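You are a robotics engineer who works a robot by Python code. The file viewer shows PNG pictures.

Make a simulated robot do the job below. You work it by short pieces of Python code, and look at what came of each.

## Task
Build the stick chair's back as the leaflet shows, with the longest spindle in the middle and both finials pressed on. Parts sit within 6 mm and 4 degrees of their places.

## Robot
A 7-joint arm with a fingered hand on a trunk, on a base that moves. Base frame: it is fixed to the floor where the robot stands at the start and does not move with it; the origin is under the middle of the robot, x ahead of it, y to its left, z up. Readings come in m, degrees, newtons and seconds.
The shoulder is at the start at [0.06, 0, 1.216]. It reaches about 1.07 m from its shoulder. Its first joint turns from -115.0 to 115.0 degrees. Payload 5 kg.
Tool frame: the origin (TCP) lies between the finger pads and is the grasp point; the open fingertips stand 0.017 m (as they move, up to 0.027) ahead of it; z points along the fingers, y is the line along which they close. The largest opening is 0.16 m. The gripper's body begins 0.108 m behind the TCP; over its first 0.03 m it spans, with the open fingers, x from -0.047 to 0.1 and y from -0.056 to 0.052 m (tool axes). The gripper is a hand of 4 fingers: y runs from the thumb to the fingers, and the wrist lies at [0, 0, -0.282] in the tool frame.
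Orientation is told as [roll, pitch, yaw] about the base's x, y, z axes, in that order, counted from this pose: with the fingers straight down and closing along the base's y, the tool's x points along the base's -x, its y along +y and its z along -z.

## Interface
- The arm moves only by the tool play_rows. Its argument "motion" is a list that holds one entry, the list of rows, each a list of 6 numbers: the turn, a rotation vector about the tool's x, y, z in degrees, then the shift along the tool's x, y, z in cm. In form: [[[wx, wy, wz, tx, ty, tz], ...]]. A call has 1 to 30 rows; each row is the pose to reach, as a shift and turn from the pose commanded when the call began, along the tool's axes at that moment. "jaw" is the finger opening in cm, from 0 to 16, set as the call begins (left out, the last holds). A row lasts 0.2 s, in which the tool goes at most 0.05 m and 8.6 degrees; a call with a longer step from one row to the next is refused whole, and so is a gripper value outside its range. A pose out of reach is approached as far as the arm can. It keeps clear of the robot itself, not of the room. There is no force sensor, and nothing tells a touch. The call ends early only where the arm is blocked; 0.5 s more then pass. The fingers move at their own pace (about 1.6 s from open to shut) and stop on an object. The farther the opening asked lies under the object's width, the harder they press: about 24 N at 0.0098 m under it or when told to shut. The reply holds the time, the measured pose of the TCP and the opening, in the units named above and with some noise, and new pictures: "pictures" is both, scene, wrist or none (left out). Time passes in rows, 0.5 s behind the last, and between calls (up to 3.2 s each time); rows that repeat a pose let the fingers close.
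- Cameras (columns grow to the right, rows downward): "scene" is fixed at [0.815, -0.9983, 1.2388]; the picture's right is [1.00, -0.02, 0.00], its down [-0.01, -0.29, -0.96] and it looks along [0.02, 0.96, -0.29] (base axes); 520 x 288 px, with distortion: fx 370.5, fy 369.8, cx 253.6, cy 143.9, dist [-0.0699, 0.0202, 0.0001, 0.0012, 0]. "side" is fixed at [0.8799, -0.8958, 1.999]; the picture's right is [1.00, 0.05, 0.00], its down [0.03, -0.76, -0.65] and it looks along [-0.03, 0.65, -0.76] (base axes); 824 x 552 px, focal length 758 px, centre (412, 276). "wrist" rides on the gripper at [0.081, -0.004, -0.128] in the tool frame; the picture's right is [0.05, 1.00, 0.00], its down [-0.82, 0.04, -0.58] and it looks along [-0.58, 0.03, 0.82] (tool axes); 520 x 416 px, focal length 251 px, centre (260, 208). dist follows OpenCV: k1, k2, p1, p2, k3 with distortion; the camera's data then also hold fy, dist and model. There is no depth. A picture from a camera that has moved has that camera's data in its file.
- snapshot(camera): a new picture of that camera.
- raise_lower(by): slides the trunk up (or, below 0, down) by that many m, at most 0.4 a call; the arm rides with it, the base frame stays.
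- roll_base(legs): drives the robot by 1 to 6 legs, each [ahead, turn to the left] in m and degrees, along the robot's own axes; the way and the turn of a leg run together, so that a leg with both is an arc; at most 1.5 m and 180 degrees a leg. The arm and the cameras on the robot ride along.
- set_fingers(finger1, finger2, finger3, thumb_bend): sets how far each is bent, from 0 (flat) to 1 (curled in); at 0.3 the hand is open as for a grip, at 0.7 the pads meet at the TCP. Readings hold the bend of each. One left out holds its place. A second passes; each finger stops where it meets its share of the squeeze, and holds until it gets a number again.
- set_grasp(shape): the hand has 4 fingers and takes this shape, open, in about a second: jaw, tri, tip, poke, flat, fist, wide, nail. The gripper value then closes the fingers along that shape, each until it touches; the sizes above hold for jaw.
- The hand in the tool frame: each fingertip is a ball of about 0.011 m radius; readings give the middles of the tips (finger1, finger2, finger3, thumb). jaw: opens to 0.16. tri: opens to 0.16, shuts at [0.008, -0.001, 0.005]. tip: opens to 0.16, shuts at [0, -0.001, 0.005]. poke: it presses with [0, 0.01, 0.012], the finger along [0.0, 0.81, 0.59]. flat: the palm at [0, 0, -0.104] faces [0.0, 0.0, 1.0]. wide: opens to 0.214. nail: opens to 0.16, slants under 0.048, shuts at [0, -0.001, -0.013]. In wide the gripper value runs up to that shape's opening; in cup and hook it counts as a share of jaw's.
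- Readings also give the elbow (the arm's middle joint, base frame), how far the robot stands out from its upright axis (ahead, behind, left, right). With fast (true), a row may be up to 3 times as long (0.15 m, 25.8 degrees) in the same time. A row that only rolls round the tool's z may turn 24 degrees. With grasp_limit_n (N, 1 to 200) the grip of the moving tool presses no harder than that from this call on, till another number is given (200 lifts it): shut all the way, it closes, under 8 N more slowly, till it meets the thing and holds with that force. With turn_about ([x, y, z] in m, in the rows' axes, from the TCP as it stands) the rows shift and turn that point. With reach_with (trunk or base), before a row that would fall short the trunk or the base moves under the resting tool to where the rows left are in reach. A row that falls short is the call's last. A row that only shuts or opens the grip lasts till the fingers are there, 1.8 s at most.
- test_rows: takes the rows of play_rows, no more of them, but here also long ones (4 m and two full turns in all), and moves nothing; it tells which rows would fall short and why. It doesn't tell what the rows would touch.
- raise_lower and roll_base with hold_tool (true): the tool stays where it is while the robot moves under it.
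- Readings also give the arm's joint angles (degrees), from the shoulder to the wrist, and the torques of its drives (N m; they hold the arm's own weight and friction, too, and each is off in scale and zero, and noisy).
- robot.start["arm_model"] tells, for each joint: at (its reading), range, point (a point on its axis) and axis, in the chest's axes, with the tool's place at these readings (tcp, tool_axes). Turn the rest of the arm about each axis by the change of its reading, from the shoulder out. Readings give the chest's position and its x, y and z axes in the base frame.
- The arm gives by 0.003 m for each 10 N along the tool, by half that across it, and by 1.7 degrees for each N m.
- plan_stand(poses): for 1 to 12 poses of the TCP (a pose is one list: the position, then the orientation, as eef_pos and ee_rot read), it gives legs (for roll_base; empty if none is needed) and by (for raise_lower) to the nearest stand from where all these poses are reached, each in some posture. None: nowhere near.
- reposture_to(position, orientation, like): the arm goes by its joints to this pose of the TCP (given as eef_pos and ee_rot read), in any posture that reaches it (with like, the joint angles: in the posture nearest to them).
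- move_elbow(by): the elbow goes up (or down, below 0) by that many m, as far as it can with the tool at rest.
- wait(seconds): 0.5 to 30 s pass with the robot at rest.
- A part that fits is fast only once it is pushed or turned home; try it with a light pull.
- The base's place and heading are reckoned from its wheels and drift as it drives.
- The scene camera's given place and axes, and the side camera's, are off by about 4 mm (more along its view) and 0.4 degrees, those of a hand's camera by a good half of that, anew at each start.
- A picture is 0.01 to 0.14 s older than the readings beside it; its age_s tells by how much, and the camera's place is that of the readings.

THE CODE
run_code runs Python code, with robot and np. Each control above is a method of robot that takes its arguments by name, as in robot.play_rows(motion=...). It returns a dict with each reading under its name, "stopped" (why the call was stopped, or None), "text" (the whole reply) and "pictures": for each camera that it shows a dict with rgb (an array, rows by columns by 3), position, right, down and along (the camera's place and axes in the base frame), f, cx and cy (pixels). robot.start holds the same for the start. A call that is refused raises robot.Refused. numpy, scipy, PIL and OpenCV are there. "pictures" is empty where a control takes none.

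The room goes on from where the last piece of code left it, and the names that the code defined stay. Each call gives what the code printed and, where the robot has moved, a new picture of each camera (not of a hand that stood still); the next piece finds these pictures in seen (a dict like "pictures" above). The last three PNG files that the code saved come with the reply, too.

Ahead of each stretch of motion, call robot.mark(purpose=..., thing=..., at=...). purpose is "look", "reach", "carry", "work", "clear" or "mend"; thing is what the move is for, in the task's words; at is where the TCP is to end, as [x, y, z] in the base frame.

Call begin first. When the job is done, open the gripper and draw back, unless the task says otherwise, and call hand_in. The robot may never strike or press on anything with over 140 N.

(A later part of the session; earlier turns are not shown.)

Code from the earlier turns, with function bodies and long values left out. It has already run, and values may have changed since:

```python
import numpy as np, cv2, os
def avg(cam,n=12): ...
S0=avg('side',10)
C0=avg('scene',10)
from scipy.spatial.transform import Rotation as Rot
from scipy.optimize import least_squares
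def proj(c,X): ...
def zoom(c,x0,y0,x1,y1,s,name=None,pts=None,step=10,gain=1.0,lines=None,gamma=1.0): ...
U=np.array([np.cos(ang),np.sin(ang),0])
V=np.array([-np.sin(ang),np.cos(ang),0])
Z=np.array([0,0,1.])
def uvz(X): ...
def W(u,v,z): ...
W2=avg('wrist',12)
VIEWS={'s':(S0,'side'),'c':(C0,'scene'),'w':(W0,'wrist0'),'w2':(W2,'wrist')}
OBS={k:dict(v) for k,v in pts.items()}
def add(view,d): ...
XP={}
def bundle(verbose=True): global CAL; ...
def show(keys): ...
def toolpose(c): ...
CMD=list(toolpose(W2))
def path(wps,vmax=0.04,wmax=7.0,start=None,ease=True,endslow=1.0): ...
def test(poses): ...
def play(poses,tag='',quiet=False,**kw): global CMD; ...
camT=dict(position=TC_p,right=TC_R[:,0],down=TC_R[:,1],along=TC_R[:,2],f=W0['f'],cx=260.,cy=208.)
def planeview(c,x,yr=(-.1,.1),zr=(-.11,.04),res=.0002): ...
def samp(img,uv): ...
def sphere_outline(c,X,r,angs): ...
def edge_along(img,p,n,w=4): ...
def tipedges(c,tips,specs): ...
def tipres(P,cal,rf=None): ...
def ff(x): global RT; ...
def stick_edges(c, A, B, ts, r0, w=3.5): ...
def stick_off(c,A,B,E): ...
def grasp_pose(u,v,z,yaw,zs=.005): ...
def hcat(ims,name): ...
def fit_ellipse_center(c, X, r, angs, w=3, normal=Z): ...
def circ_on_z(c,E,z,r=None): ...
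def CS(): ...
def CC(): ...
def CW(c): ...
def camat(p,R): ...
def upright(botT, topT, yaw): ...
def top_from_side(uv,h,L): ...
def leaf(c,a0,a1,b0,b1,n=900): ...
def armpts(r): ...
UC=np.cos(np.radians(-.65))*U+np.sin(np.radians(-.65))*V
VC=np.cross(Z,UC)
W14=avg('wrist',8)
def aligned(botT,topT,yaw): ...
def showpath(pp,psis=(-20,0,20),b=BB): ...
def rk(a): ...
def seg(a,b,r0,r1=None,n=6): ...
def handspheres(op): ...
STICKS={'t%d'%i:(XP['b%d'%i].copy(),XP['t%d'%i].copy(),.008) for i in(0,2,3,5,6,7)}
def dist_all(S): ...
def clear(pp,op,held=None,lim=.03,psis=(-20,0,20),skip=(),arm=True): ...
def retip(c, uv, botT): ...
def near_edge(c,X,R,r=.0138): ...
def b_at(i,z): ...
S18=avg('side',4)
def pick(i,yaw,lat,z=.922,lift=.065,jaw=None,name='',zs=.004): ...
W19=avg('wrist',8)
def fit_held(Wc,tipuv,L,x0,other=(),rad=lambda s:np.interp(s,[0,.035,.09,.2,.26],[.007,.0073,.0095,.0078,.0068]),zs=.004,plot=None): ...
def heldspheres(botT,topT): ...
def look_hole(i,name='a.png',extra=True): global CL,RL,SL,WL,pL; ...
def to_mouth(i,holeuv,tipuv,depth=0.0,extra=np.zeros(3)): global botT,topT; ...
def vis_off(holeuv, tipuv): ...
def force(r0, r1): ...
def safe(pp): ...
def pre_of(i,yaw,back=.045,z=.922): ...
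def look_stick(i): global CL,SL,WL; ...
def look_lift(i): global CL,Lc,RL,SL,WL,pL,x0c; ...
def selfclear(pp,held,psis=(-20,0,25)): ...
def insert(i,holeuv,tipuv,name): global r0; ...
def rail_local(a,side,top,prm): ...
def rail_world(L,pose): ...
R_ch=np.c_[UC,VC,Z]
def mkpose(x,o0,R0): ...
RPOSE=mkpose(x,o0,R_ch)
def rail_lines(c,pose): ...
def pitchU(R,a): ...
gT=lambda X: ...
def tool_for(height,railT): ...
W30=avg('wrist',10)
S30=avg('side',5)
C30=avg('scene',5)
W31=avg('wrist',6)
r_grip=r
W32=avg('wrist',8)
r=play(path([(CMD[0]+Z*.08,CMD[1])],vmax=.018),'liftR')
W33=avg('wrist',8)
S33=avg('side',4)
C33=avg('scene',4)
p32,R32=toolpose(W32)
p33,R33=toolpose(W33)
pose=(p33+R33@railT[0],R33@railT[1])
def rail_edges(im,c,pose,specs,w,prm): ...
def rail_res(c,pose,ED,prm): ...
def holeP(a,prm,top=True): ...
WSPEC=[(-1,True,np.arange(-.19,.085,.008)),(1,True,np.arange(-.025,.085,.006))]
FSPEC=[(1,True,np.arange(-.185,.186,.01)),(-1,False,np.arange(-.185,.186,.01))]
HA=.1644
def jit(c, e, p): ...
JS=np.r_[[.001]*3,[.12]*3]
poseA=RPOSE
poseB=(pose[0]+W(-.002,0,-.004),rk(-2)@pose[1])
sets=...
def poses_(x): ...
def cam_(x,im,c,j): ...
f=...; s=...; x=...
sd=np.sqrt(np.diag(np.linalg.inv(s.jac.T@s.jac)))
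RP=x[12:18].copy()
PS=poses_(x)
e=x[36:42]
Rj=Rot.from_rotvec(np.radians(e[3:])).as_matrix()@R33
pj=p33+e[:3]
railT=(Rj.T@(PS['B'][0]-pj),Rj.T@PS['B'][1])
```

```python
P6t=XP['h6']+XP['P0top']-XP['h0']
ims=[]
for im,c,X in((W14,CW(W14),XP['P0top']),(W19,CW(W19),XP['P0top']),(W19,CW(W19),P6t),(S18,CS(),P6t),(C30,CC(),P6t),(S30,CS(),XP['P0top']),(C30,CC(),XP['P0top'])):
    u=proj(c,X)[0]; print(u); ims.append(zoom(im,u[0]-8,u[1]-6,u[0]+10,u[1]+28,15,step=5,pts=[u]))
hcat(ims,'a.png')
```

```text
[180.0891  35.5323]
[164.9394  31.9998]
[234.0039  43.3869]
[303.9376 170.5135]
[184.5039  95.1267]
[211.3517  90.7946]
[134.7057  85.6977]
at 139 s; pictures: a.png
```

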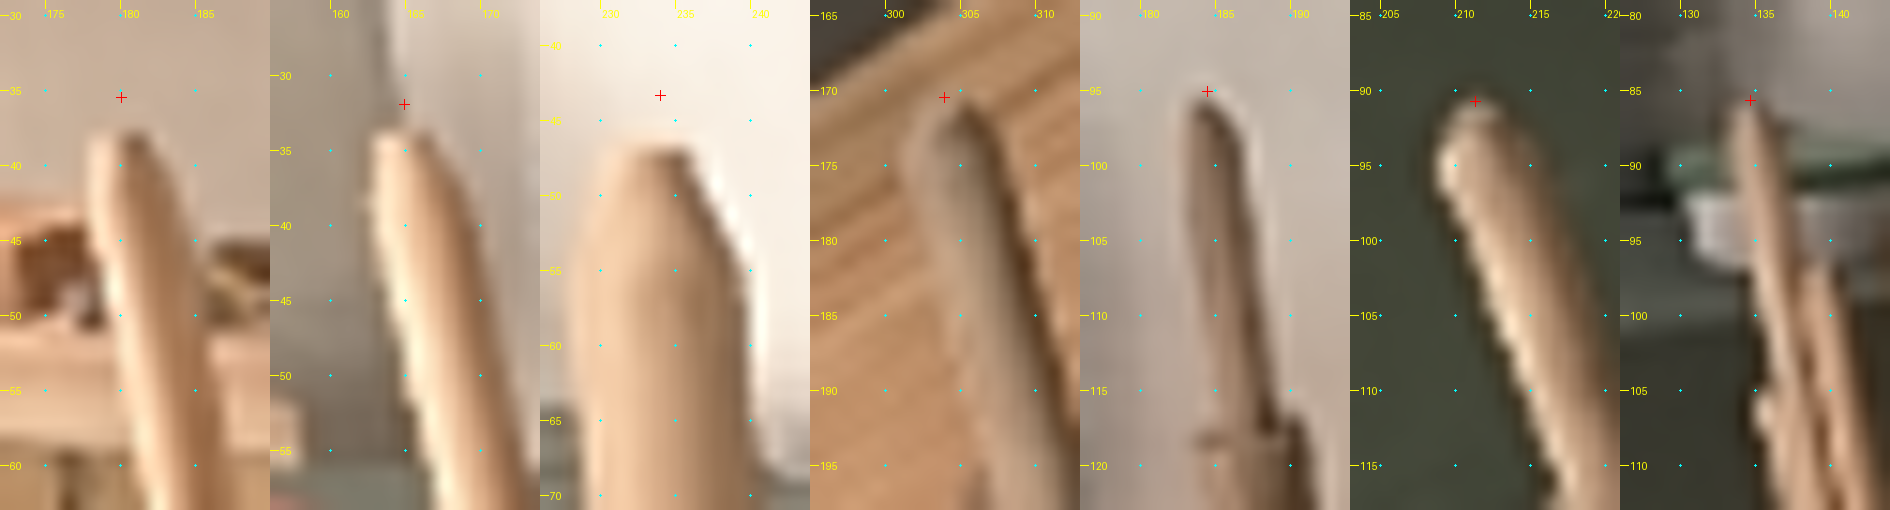

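```python
OBS['P0top']={'s':(211.5,91.7,.3),'c':(134.8,86.0,.35),'w14':(180.0,37.8,.5),'w19':(164.8,33.8,.5)}
OBS['P6top']={'s':(304.4,171.8,.3),'c':(184.4,95.7,.35),'w19':(233.5,46.8,.8)}
VIEWS['w30']=(W30,'wrist'); add('w30',dict(rh1=(291.8,266.4,.6),f1=(250.6,260.0,1.2)))
bundle(); show(['h0','h6','P0top','P6top','P0sh','f0','f1'])
for a,b in(('P0top','h0'),('P6top','h6')):
    d=XP[a]-XP[b]; print(uvz(d),np.linalg.norm(d),np.degrees(np.arctan2(-d@UC,d[2])),np.degrees(np.arctan2(d@VC,d[2])))
print(np.linalg.norm(XP['P0top']-XP['P6top']),np.linalg.norm(XP['h0']-XP['h6']),np.linalg.norm(XP['rh0']-XP['rh1']))
for k in(('P0top','P6top'),('h0','h6')): d=uvz(XP[k[0]]-XP[k[1]]); print(np.degrees(np.arctan2(-d[0],d[1])))
```

```text
s rms 0.28 {'rackA': (np.float64(-1.0), np.float64(1.3))}
c rms 0.18 {}
w rms 0.11 {}
w2 rms 0.39 {'b1': (np.float64(-0.4), np.float64(-1.4))}
w3 rms 0.38 {}
w4 rms 0.69 {'b0': (np.float64(0.5), np.float64(-1.2)), 'b1': (np.float64(-0.2), np.float64(-1.0))}
w6 rms 0.47 {}
w7 rms 0.23 {}
w11 rms 0.19 {}
w12 rms 0.16 {}
w14 rms 0.26 {}
w15 rms 0.09 {}
w18 rms 0.29 {}
w19 rms 0.23 {}
w20 rms 0.22 {}
w30 rms 0.15 {}
cal [-0.0033  0.0022 -0.0023  0.1002  0.1239 -0.0592  0.003   0.0015  0.0001 -0.0259  0.2873 -0.1261  0.001   0.0001  0.0016 -0.2066 -0.3263 -0.0125  0.0056
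  0.0061 -0.7033]
sd [0.0029 0.0024 0.0027 0.0975 0.1012 0.1451 0.0029 0.0019 0.0021 0.1053 0.1042 0.142  0.0005 0.0006 0.0006 0.09   0.063  0.0752 0.0017 0.001  0.1558]
h0 [0.6224 0.0168 0.6745] [0.6 0.9 1.2]
h6 [ 0.6183 -0.3132  0.6748] [0.5 0.6 0.9]
P0top [0.5847 0.0167 1.0464] [1.  1.3 1. ]
P6top [ 0.5804 -0.3145  1.0467] [0.7 1.5 0.8]
P0sh [0.593  0.0161 0.973 ] [0.8 2.  0.8]
f0 [ 0.6966 -0.55    0.7719] [0.8 1.1 1.5]
f1 [ 0.6723 -0.9769  0.7719] [1.2 1.1 1.4]
[-0.0377 -0.0001  0.3719] 0.3738026589582317 5.789547828723878 -0.08140033441327665
[-0.0379 -0.0013  0.3719] 0.373817558567676 5.815984245398848 -0.26816092696241944
0.33127309509854214 0.33006063743889313 0.3284114632196469
-0.7495153931997751
-0.7198970197295715
at 139 s; pictures: none, as the robot has not moved
```

```python
RAKE=5.8; UC=np.cos(np.radians(-.72))*U+np.sin(np.radians(-.72))*V; VC=np.cross(Z,UC); RK=rk(RAKE); AXB=RK@Z; R_ch=np.c_[UC,VC,Z]; R_home=RK@R_ch
TM=(XP['P0top']+XP['P6top'])/2+V*.0003
def tool_for(gap,railT):   # gap: rail underside above the post tips, along the back
    o=TM+AXB*(gap+RP[2]); R=R_home@railT[1].T; return o-R@railT[0],R
hov=tool_for(.008,railT); hov=(hov[0]-W(-.0002,.0015,0),hov[1]); print(uvz(hov[0]))
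aa=np.arange(-.19,.191,.01); RS=[]
for hh in(.014,.038):
    L=rail_local(aa,0,True,RP); L[:,2]-=hh; RS+=[np.r_[X,.016] for X in rail_world(L,railT)]
RS=np.array(RS)
p,R=CMD
wp=[(W(.665,-.765,1.0),R),(W(.615,-.65,1.13),rk(1)@R),(W(.56,-.46,1.168),rk(3.5)@R),(W(.528,-.22,1.165),hov[1]),(hov[0]+AXB*.014,hov[1]),hov]
pp=path(wp,vmax=.034,endslow=.6); print(len(pp)); safe(pp+[tool_for(-.085,railT)]); clear(pp,.026,RS,lim=.05,psis=(-60,-30,0,30))
for p_,R_ in pp: print(uvz(p_).round(3),end=' ')
```

```text
[ 0.5258 -0.1489  1.1322]
26
clear: held-rail -16mm@0, held-P0 -9mm@25, held-P6 -9mm@25, held-S2 38mm@25, held-S4 38mm@25, held-S3 42mm@20, held-S1 45mm@25, held-S5 45mm@25, hand-rail 47mm@0, held-f1 49mm@0
[ 0.677 -0.783  0.932] [ 0.673 -0.778  0.959] [ 0.667 -0.768  0.991] [ 0.66  -0.756  1.021] [ 0.652 -0.739  1.049] [ 0.643 -0.72   1.074] [ 0.633 -0.698  1.098] [ 0.624 -0.673  1.118] [ 0.613 -0.645  1.132] [ 0.603 -0.615  1.142] [ 0.593 -0.585  1.151] [ 0.583 -0.553  1.158] [ 0.574 -0.522  1.163] [ 0.566 -0.49   1.167] [ 0.559 -0.457  1.168] [ 0.554 -0.424  1.168] [ 0.548 -0.391  1.168] [ 0.543 -0.358  1.168] [ 0.539 -0.325  1.167] [ 0.535 -0.292  1.167] [ 0.531 -0.259  1.166] [ 0.528 -0.226  1.165] [ 0.526 -0.193  1.163] [ 0.525 -0.16   1.155] [ 0.525 -0.149  1.138] [ 0.526 -0.149  1.132]
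at 139 s; pictures: scene, wrist, side
```

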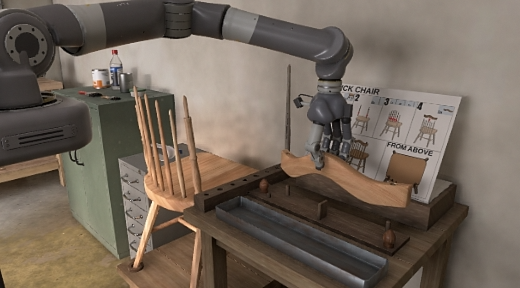

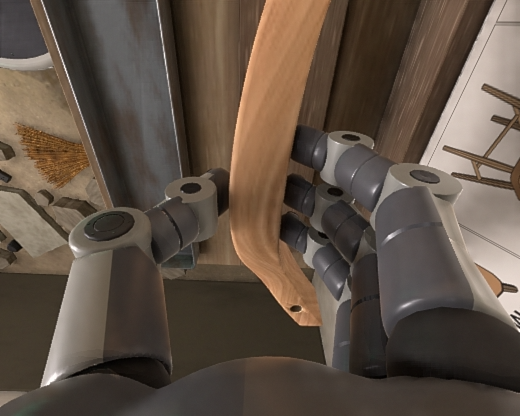

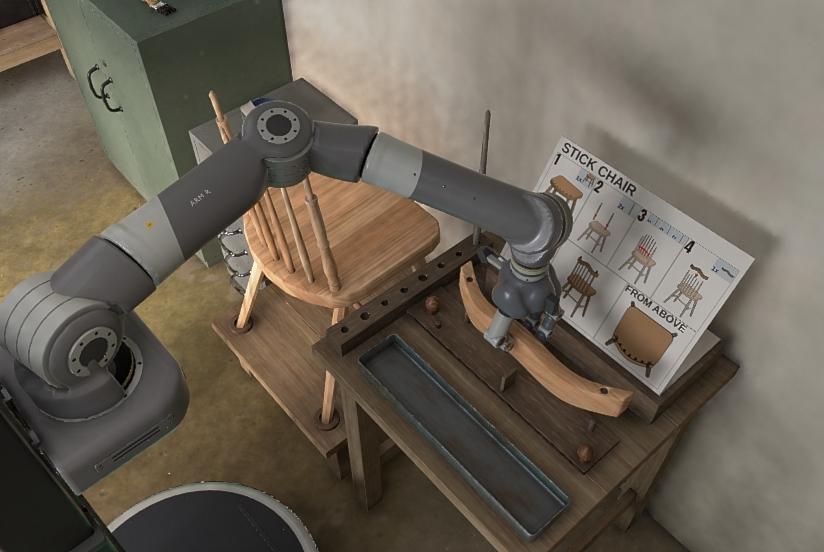

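```python
r=play(pp,'carryR'); r_hov=r
def look_rail():
    global WL,SL,CL,pL,RL,poseL
    WL=avg('wrist',8); SL=avg('side',5); CL=avg('scene',5); pL,RL=toolpose(WL)
    poseL=(pL+RL@railT[0],RL@railT[1]); tips=[XP['P0top'],XP['P6top']]+[STICKS['S%d'%i][1] for i in range(1,6)]
    hb=[rail_world(holeP(a,RP,tp),poseL)[0] for a in(HA,-HA) for tp in(True,False)]
    zoom(WL,150,0,440,370,2.8,'a.png',lines=rail_lines(CW(WL),poseL),step=20,pts=proj(CW(WL),tips))
    hcat([zoom(SL,185,40,345,230,5.5,lines=rail_lines(CS(),poseL),step=10,pts=proj(CS(),tips[:2]+hb)),zoom(CL,115,45,215,135,10,lines=rail_lines(CC(),poseL),step=10,pts=proj(CC(),tips[:2]+hb))],'b.png')
    hcat([zoom(SL,185,40,345,230,5.5,step=0),zoom(CL,115,45,215,135,10,step=0)],'c.png')
look_rail()
```

```text
stopped None t 145.5 pos [0.4834, 0.2531, 1.1329] uvz [ 0.5249 -0.1492  1.1329] rot [6.2, -0.2, -47.5] open 0.0253 
 q [-88.3, 77.5, -103.3, 91.4, 36.8, 119.0, -44.7] tq [-0.6, -28.8, -18.55, -2.1, 0.1, -0.12, -0.33] 
 tips [[0.0302, 0.0213, 0.0051], [-0.0004, 0.0205, 0.0061], [-0.0296, 0.0216, 0.0056], [0.0001, -0.0251, 0.002]] chest [0.367, -0.3781, 1.2244] base [0.3667, -0.378, 44.2]
 err uvz mm [-0.7  -0.17 -0.29] rot uvz deg [ 0.01  0.37 -0.2 ]
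at 146 s; pictures: scene, wrist, side, a.png, b.png, c.png
```

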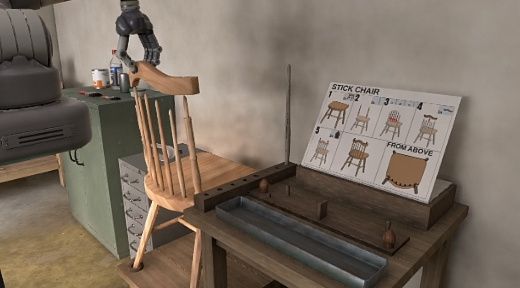

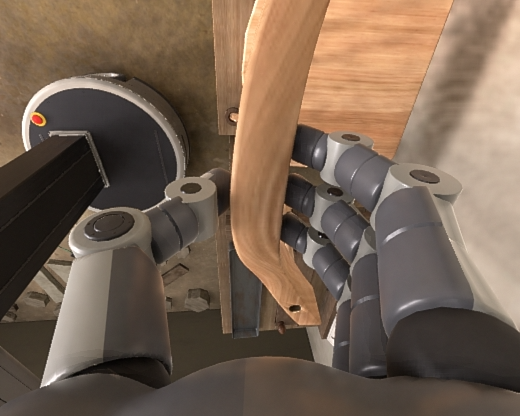

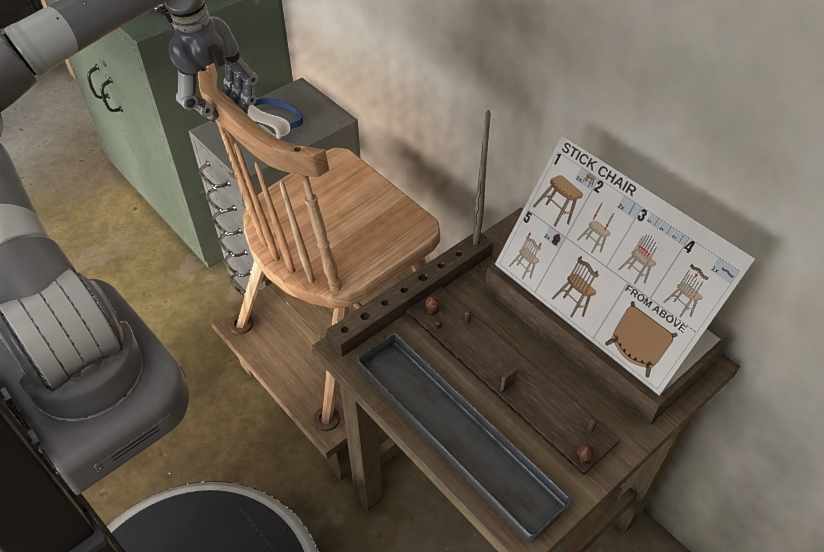

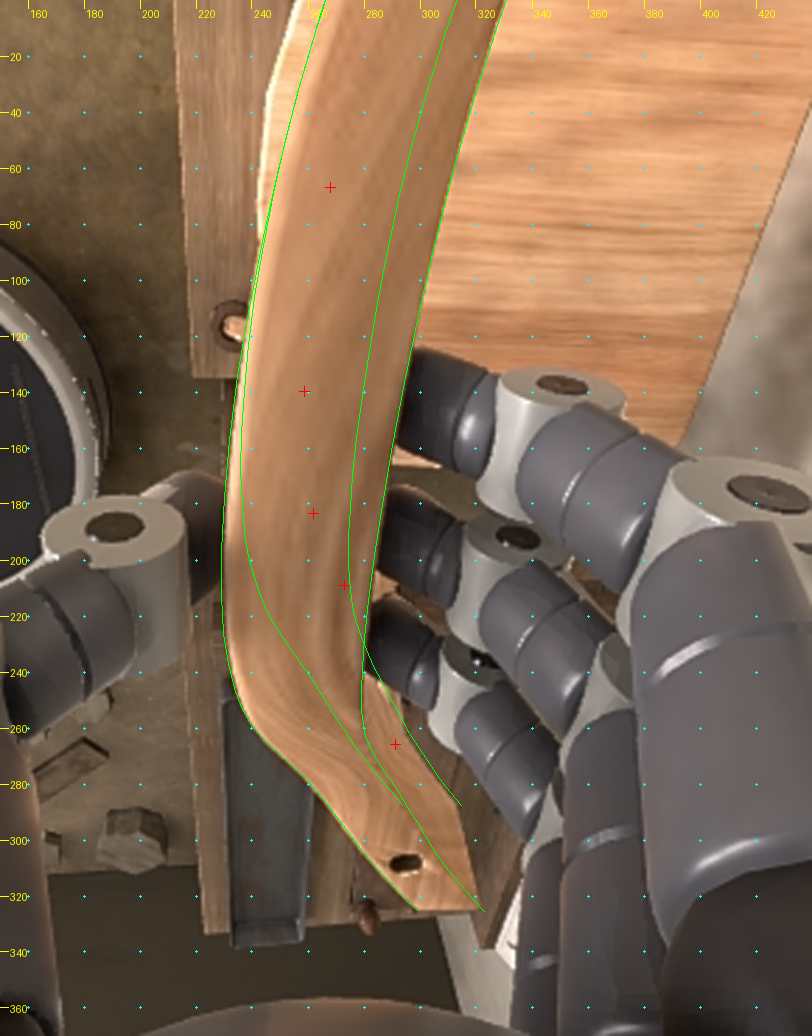

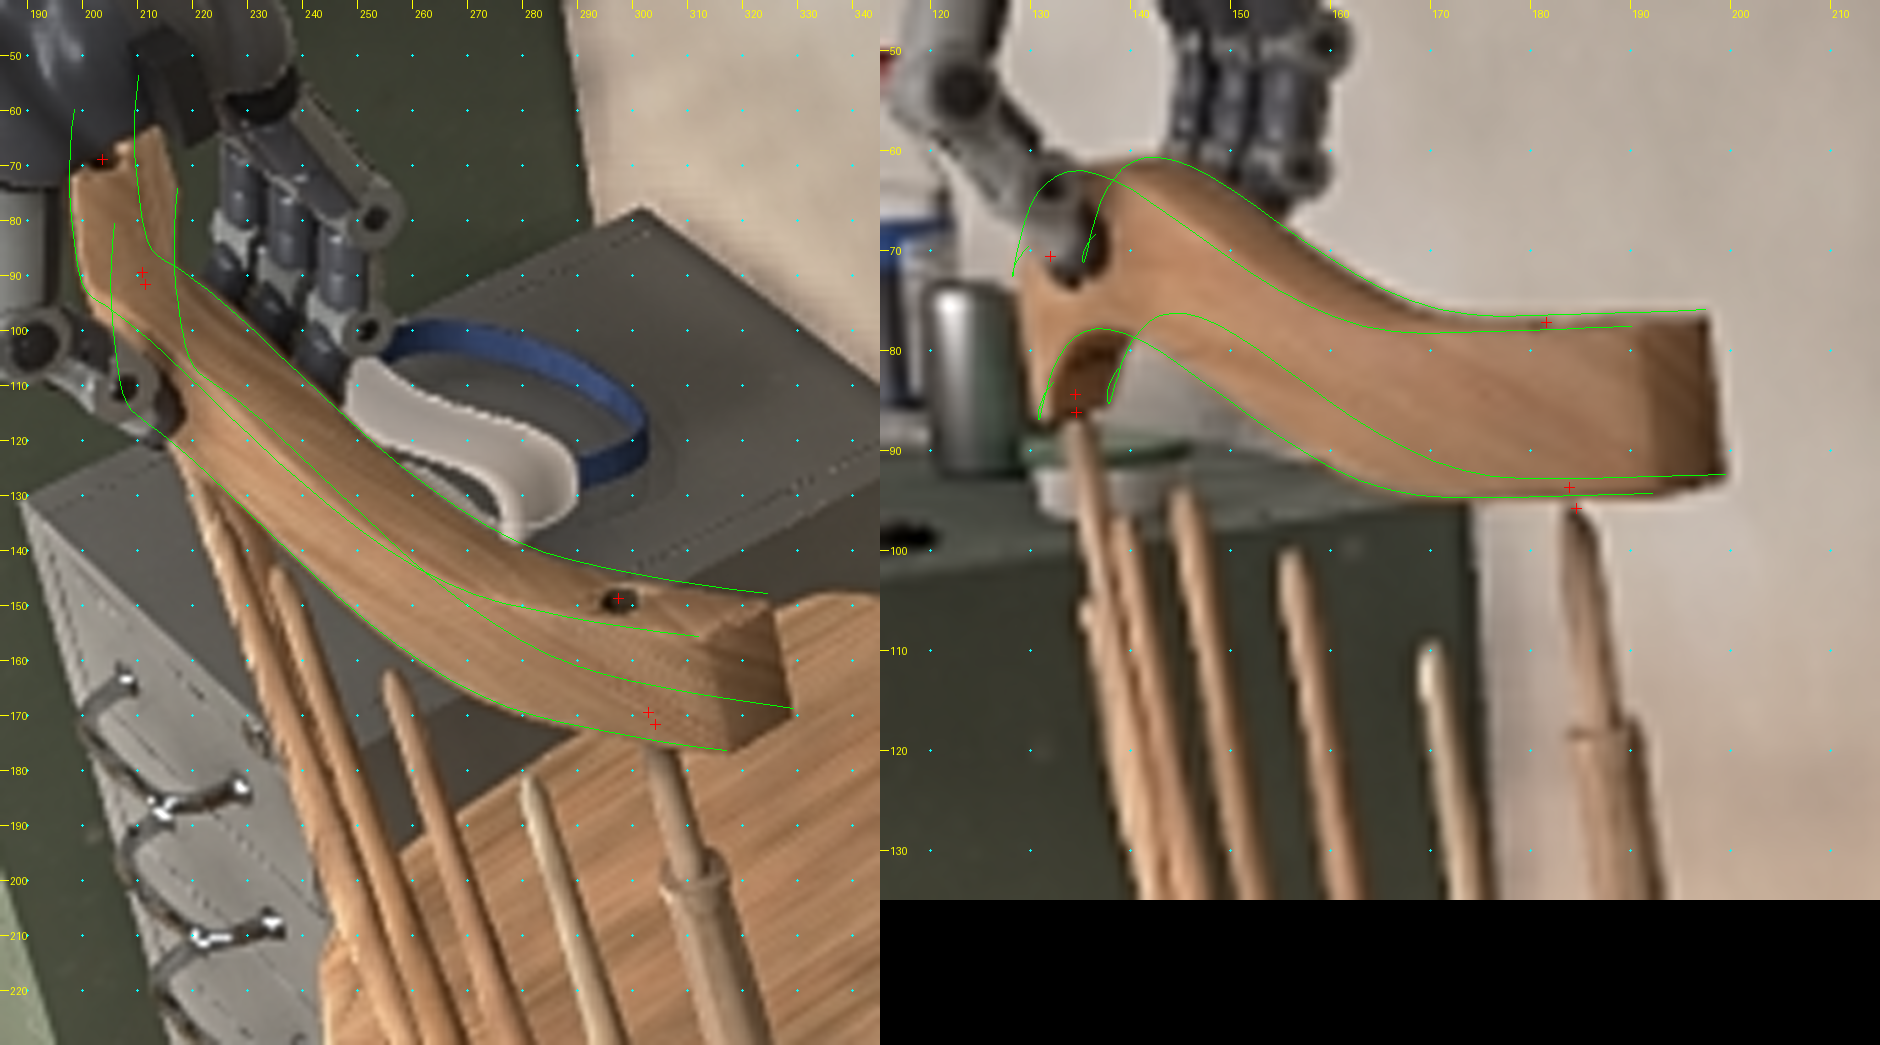

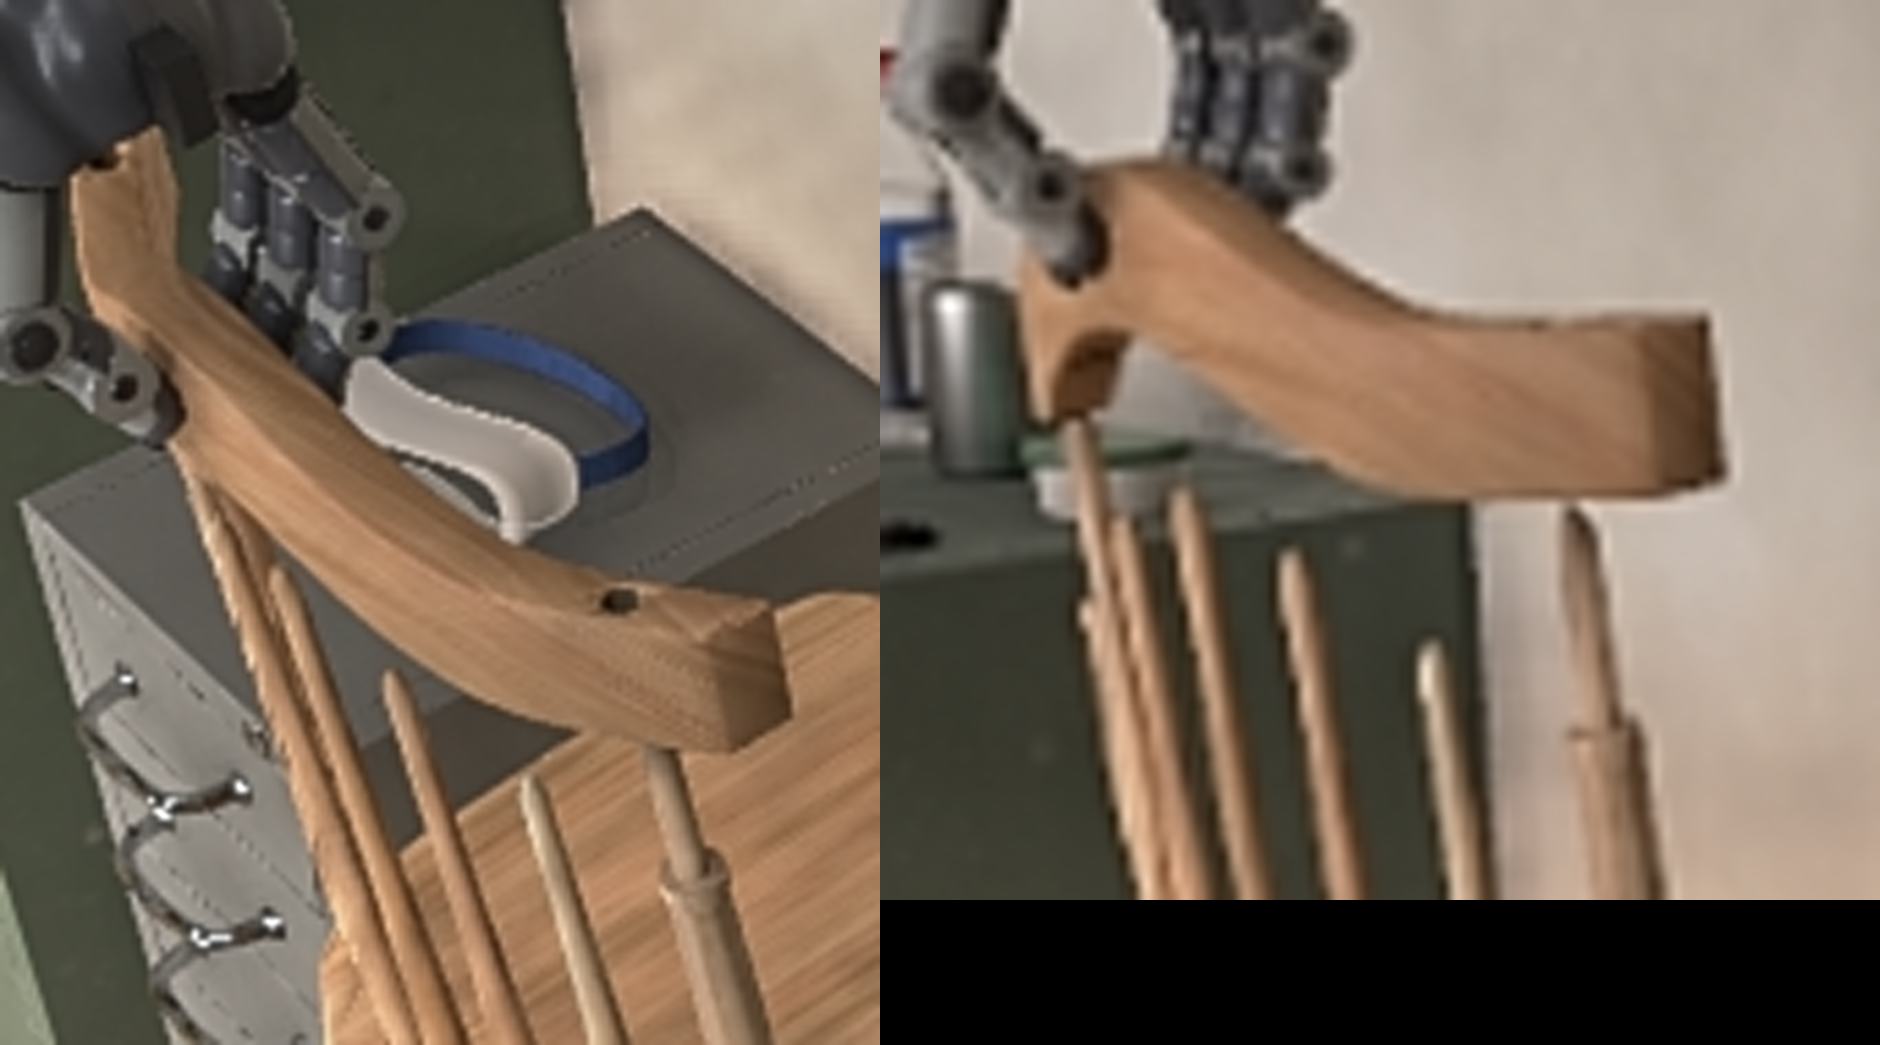

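```python
def fit_rail(whole,shole,wspec=None,show_=True):
    sets=[(SL,CS(),[(1,True,np.arange(-.19,-.01,.008)),(-1,False,np.arange(-.19,-.03,.008)),(-1,True,np.arange(.075,.15,.01)),(1,False,np.arange(.13,.19,.01))],shole,False),
    (CL,CC(),[(1,True,np.arange(-.19,-.04,.01)),(-1,False,np.arange(-.19,0.,.01)),(1,False,np.arange(.075,.115,.01)),(-1,False,np.arange(.11,.13,.01)),(-1,True,np.arange(.11,.13,.01))],[],False),
    (WL,CW(WL),wspec or [(-1,True,np.arange(-.19,.03,.008)),(1,True,np.arange(.0,.085,.006))],whole,True)]
    x=np.zeros(12)
    for w in(2.5,2,1.5):
        P_=mkpose(x[:6],*poseL); EDs=[rail_edges(im,jit(c,x[6:],pL) if j else c,P_,sp,w+(1 if j else 0),RP) for im,c,sp,hs,j in sets]
        def f(x,sh=False):
            P_=mkpose(x[:6],*poseL); out=[x[6:]/JS]
            for (im,c,sp,hs,j),ED in zip(sets,EDs):
                cc=jit(c,x[6:],pL) if j else c; e=rail_res(cc,P_,ED,RP); out.append(e/(.8 if j else .5))
                eh=[proj(cc,rail_world(holeP(a,RP),P_))[0]-uv for a,uv in hs]; out+=[q/.25 for q in eh]
                if sh: print(e.round(1),np.round(eh,2).tolist())
            return np.concatenate(out)
        s=least_squares(f,x,x_scale=np.r_[[.001]*3+[.3]*3,JS],loss='soft_l1'); x=s.x
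    if show_: f(x,True)
    sd=np.sqrt(np.diag(np.linalg.inv(s.jac.T@s.jac))); print(x,sd,sep='\n')
    P_=mkpose(x[:6],*poseL); print('rot vs home',uvz(Rot.from_matrix(P_[1]@R_home.T).as_rotvec(degrees=True)))
    for a,k in((HA,'P0top'),(-HA,'P6top')): print(k,'hole bottom - tip, back frame mm',(R_home.T@(rail_world(holeP(a,RP,False),P_)[0]-XP[k])*1000).round(1))
    return P_
hcat([zoom(WL,280,295,328,335,12,step=5),zoom(SL,287,140,310,160,20,step=5)],'a.png')
PF=fit_rail([(-HA,(294.8,308.2))],[(-HA,(297.6,149.2))])
```

```text
[ 0.4  0.4  0.3  0.5  0.8  0.6 -0.   0.2  0.   0.3 -0.3 -0.1 -0.2 -0.2 -0.8 -0.3  0.1 -1.  -0.2  0.3 -0.  -0.2 -0.1  0.  -0.1  0.7 -0.2  0.9 -0.2 -0.1 -0.2
 -0.1  0.  -0.1 -0.2 -0.2 -0.1 -0.1 -0.2 -0.2 -0.2 -0.  -0.   0.6  0.4  0.3  0.1  0.4  0.2 -0.   0.4 -0.9 -0.3  0.1  0. ] [[0.14, 0.24]]
[ 0.1 -0.3 -0.4  0.  -0.1 -0.3 -0.3 -0.2  0.1 -0.  -0.  -0.   0.   0.1  0.1  0.2  0.1  0.1  0.1  0.3  0.1  0.2  0.1 -0.1 -0.2  0.7  0.5 -0.3 -0.3 -0.1 -0.4
  0.   0.1 -0.1 -0.1 -0.  -0.1 -0.2 -0.3  0.9  0.8 -0.1  0.3  0.4  0.9] []
[-0.2 -0.3 -0.1 -0.3 -0.1 -0.3 -0.1 -0.1 -0.   0.1  0.1  0.   0.1  0.  -0.1  0.1 -0.1  0.  -0.2 -0.1 -0.3 -0.1 -0.2 -0.1 -0.1  0.4  0.2  0.3 -1.5  0.1  0.3
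  0.1  0.5 -1.   0.1  0.2 -0.   0.2  0.1  0.2 -0.  -0.1 -0.1] [[0.14, -0.13]]
[ 0.0002 -0.0009 -0.0012 -0.1345  1.326  -0.1381  0.0007  0.0002  0.0002  0.0112  0.0143 -0.0172]
[0.0003 0.0006 0.0005 0.1527 0.2468 0.1021 0.0006 0.0006 0.0006 0.1167 0.1102 0.0973]
rot vs home [-0.128   1.6908 -0.3392]
P0top hole bottom - tip, back frame mm [-1.3 -3.9  5.9]
P6top hole bottom - tip, back frame mm [-3.  -1.4  6.7]
at 146 s; pictures: a.png
```

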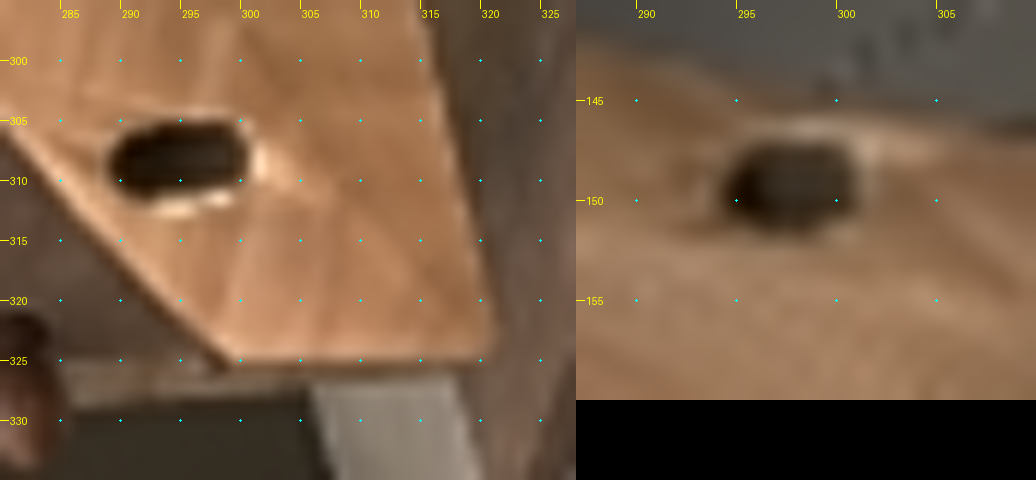

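```python
look_rail()
PF=fit_rail([(-HA,(294.8,308.2))],[(-HA,(297.6,149.2))])
print(uvz(pL),uvz(CMD[0]))
railT_old=railT
railTc=(CMD[1].T@(PF[0]-CMD[0]),CMD[1].T@PF[1])
print(railTc)
p,R=tool_for(0.004,railTc); print(uvz(p),uvz(p-CMD[0])*1000,uvz(Rot.from_matrix(R@CMD[1].T).as_rotvec(degrees=True)))
for i in range(1,6): print(i,R_home.T@(STICKS['S%d'%i][1]-TM), R_home.T@(STICKS['S%d'%i][0]-TM))
print(rail_local(np.array([-.1644,-.11,-.055,0,.055,.11,.1644]),0,False,RP))
```

```text
[ 0.4  0.4  0.3  0.5  0.8  0.6 -0.   0.2  0.   0.3 -0.3 -0.1 -0.2 -0.2 -0.8 -0.3  0.1 -1.  -0.1  0.2 -0.  -0.2 -0.1  0.  -0.1  0.7 -0.2  0.9 -0.2 -0.1 -0.2
 -0.1  0.  -0.2 -0.2 -0.2 -0.1 -0.1 -0.2 -0.1 -0.2  0.  -0.   0.6  0.4  0.3  0.1  0.4  0.2 -0.1  0.4 -0.9 -0.3  0.1  0. ] [[0.14, 0.24]]
[ 0.1 -0.3 -0.3  0.  -0.1 -0.2 -0.3 -0.2  0.1 -0.  -0.  -0.1  0.   0.1  0.1  0.2  0.1  0.1  0.1  0.3  0.1  0.2  0.1 -0.1 -0.2  0.7  0.5 -0.3 -0.3 -0.1 -0.4
  0.   0.1 -0.1 -0.1 -0.  -0.1 -0.2 -0.3  0.9  0.8 -0.1  0.3  0.4  0.9] []
[-0.2 -0.3 -0.1 -0.3 -0.1 -0.3 -0.1 -0.1 -0.   0.1  0.1  0.   0.1  0.  -0.1  0.1 -0.1  0.  -0.2 -0.1 -0.3 -0.1 -0.2 -0.1 -0.1  0.4  0.2  0.3 -1.5  0.1  0.3
  0.1  0.5 -1.   0.1  0.2 -0.   0.2  0.1  0.2 -0.  -0.1 -0.1] [[0.14, -0.13]]
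[ 0.0002 -0.0009 -0.0011 -0.1325  1.3271 -0.1372  0.0007  0.0002  0.0002  0.0118  0.0147 -0.0172]
[0.0003 0.0006 0.0005 0.1528 0.2466 0.1021 0.0006 0.0006 0.0006 0.1167 0.1103 0.0974]
rot vs home [-0.126   1.6919 -0.3384]
P0top hole bottom - tip, back frame mm [-1.3 -3.9  5.9]
P6top hole bottom - tip, back frame mm [-3.  -1.4  6.7]
[ 0.5251 -0.1491  1.1319] [ 0.5258 -0.1489  1.1322]
(array([-0.0015,  0.0468,  0.0327]), array([[-0.0027,  1.    , -0.0008],
       [ 0.9992,  0.0027,  0.0403],
       [ 0.0403, -0.0007, -0.9992]]))
[ 0.5259 -0.1465  1.1285] [ 0.0753  2.4024 -3.7111] [ 0.126  -1.6919  0.3384]
1 [-0.0265  0.1093 -0.0444] [-0.0271  0.1093 -0.3714]
2 [-0.0433  0.0533 -0.0157] [-0.0439  0.0533 -0.3697]
3 [-0.0486 -0.0015  0.0016] [-0.0493 -0.0015 -0.3694]
4 [-0.0428 -0.056  -0.0159] [-0.0435 -0.0559 -0.3699]
5 [-0.0258 -0.1098 -0.0441] [-0.0263 -0.1098 -0.3711]
[[ 0.     -0.1644 -0.0524]
 [-0.0273 -0.11   -0.0474]
 [-0.0439 -0.055  -0.0198]
 [-0.0494  0.     -0.0029]
 [-0.0439  0.055  -0.0198]
 [-0.0273  0.11   -0.0474]
 [ 0.      0.1644 -0.0524]]
at 146 s; pictures: a.png, b.png, c.png
```

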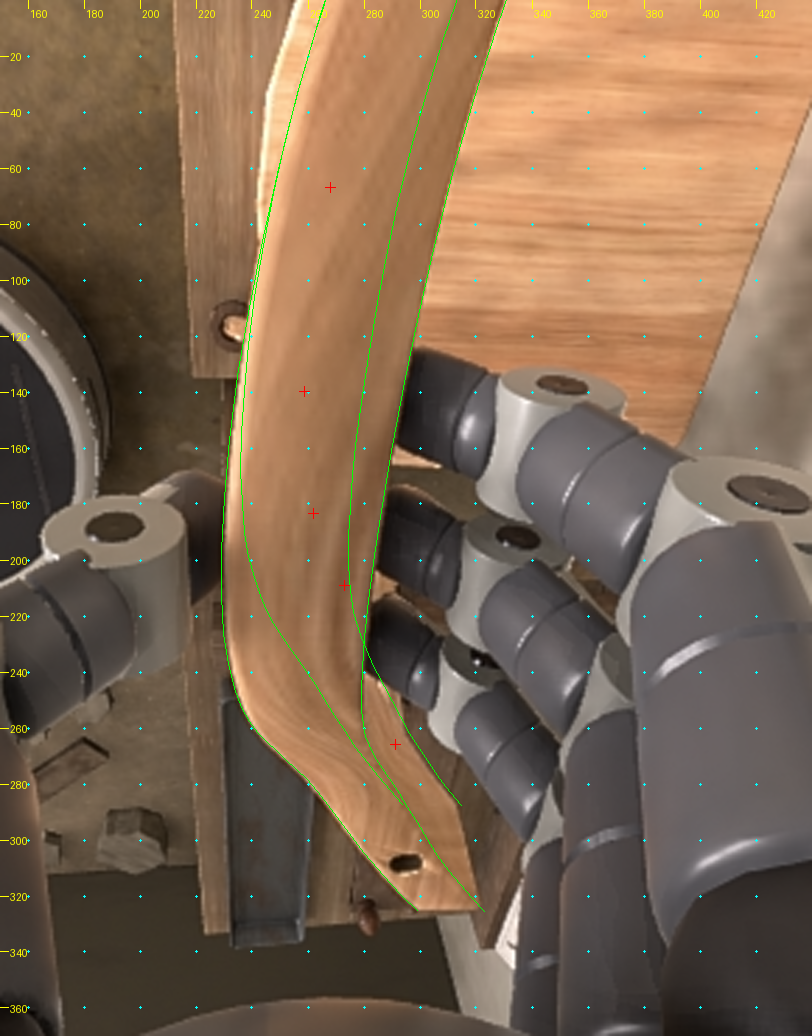

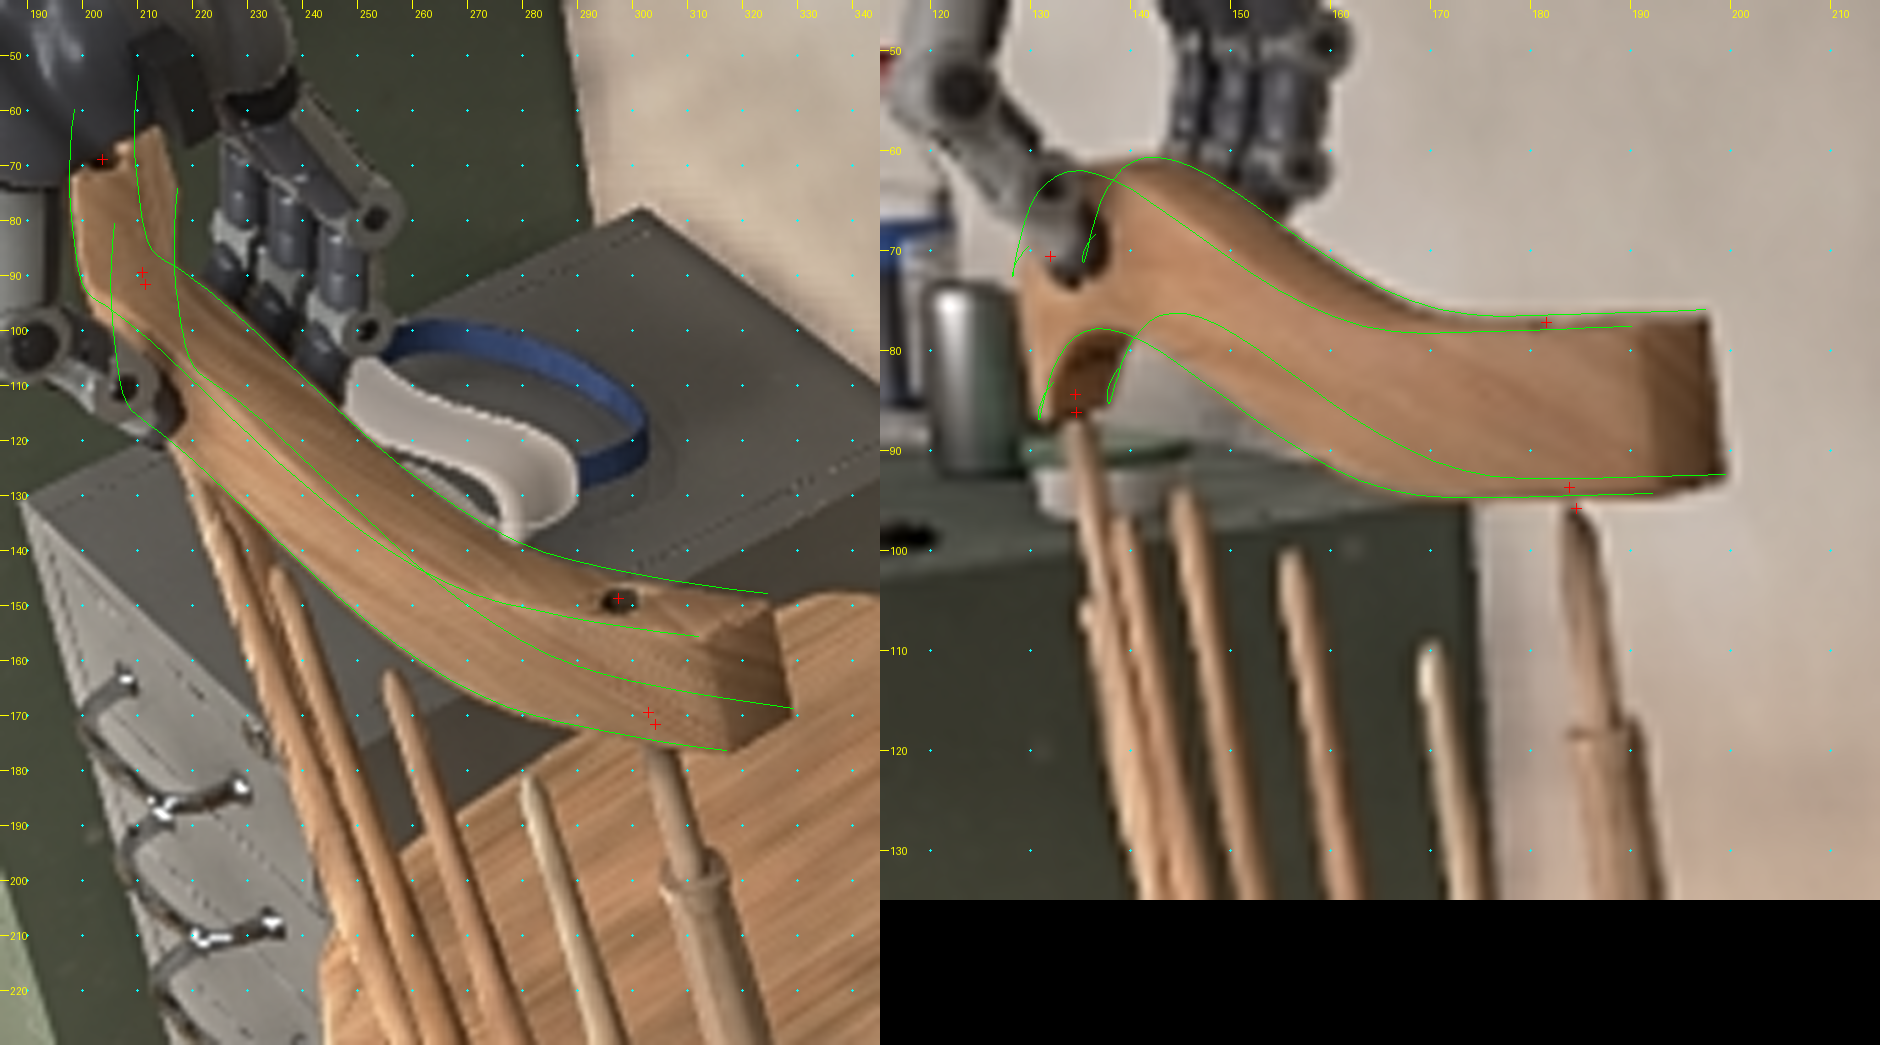

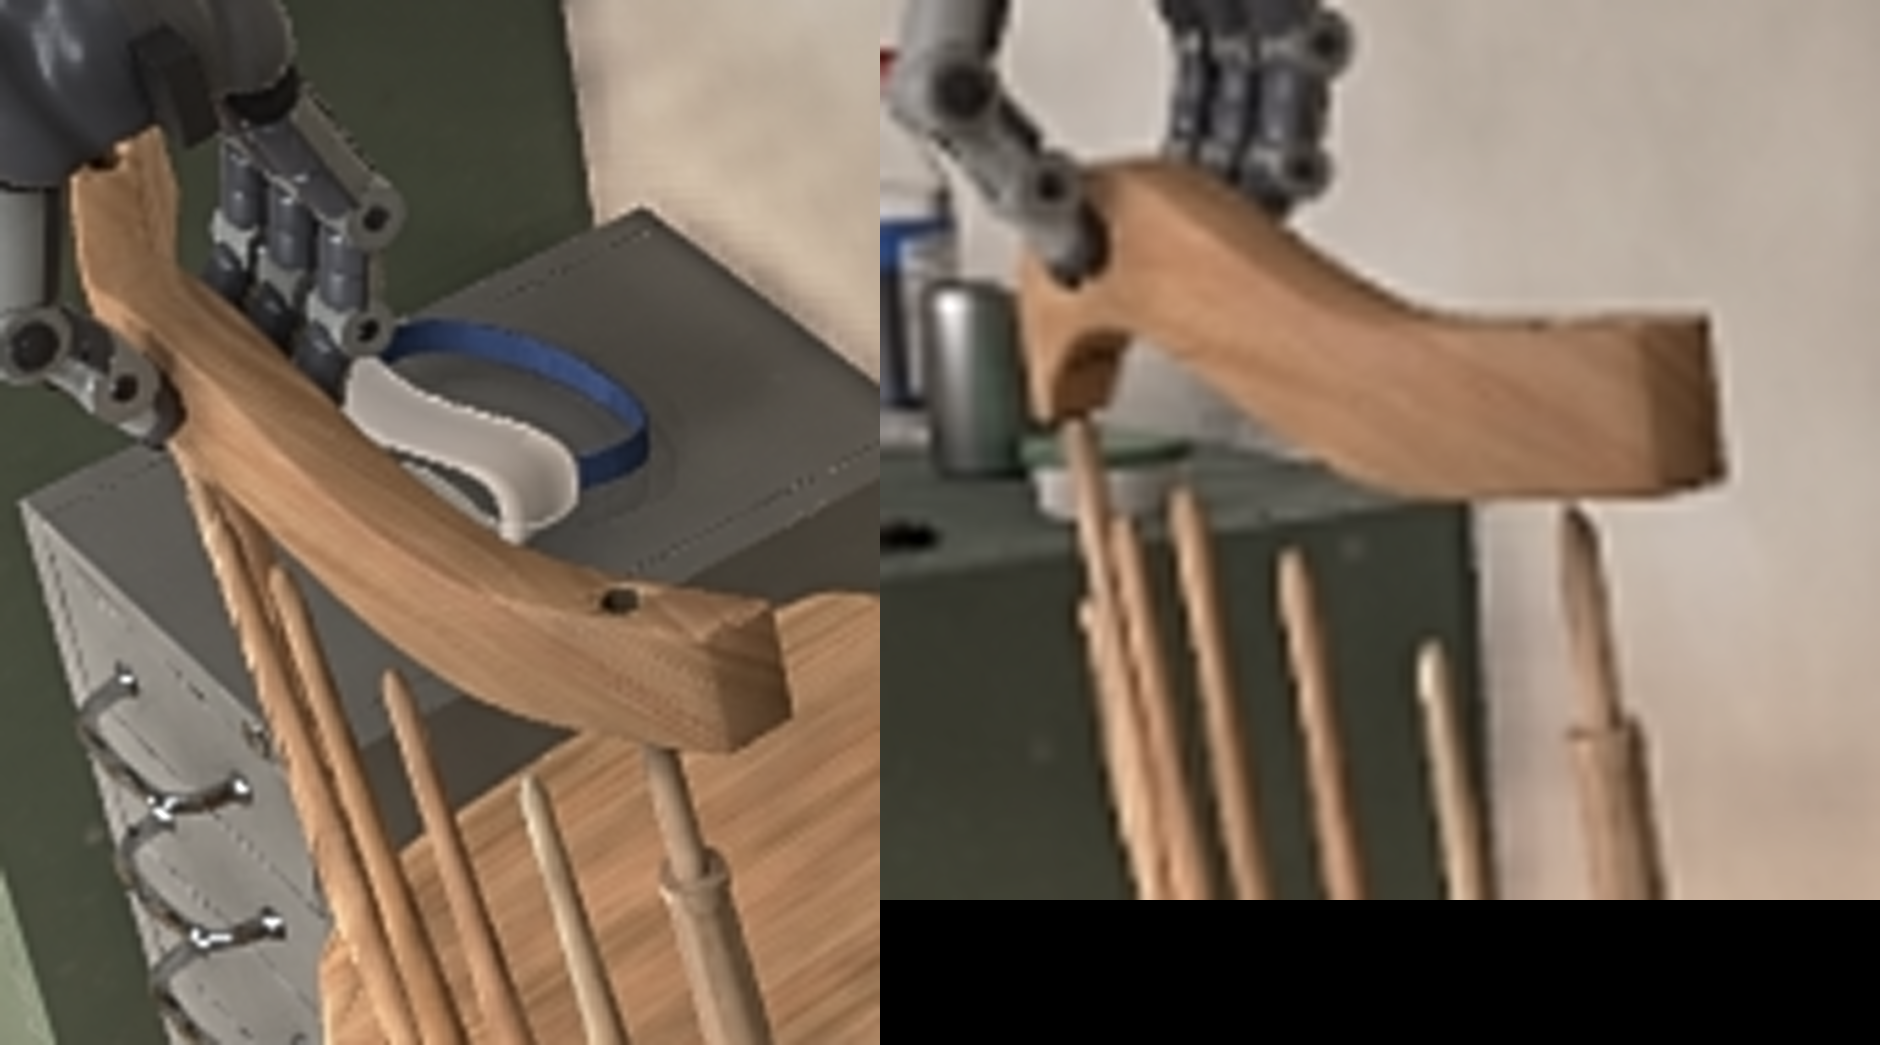

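```python
railT=railTc
pp=[tool_for(g,railT) for g in (0.0045,0.003,0.0,-0.004,-0.009,-0.014,-0.018)]
# blend first row
pp[0]=((pp[0][0]+CMD[0])/2, Rot.from_rotvec(Rot.from_matrix(pp[0][1]@CMD[1].T).as_rotvec()*.6).as_matrix()@CMD[1])
safe(pp)
robot.mark(purpose='carry',thing='crest rail',at=[float(x) for x in tool_for(-0.074,railT)[0]])
r=play(pp,'rail on tips'); print(force(r_hov,r)); r_a=r
look_rail()
```

```text
stopped None t 147.4 pos [0.4822, 0.2581, 1.1063] uvz [ 0.5274 -0.1447  1.1063] rot [8.2, -0.3, -46.9] open 0.0253 
 q [-89.3, 81.1, -103.7, 93.6, 41.6, 116.6, -44.2] tq [-0.63, -28.54, -19.14, -1.66, 0.15, -0.21, -0.28] 
 tips [[0.0302, 0.0213, 0.0051], [-0.0004, 0.0205, 0.0061], [-0.0296, 0.0216, 0.0056], [0.0001, -0.0251, 0.002]] chest [0.3671, -0.3776, 1.222] base [0.3667, -0.378, 44.2]
 err uvz mm [0.05 1.42 0.55] rot uvz deg [-0.13  0.09 -0.03] 
[ 0.4  0.7 -0.6]
at 147 s; pictures: scene, wrist, side, a.png, b.png, c.png
```

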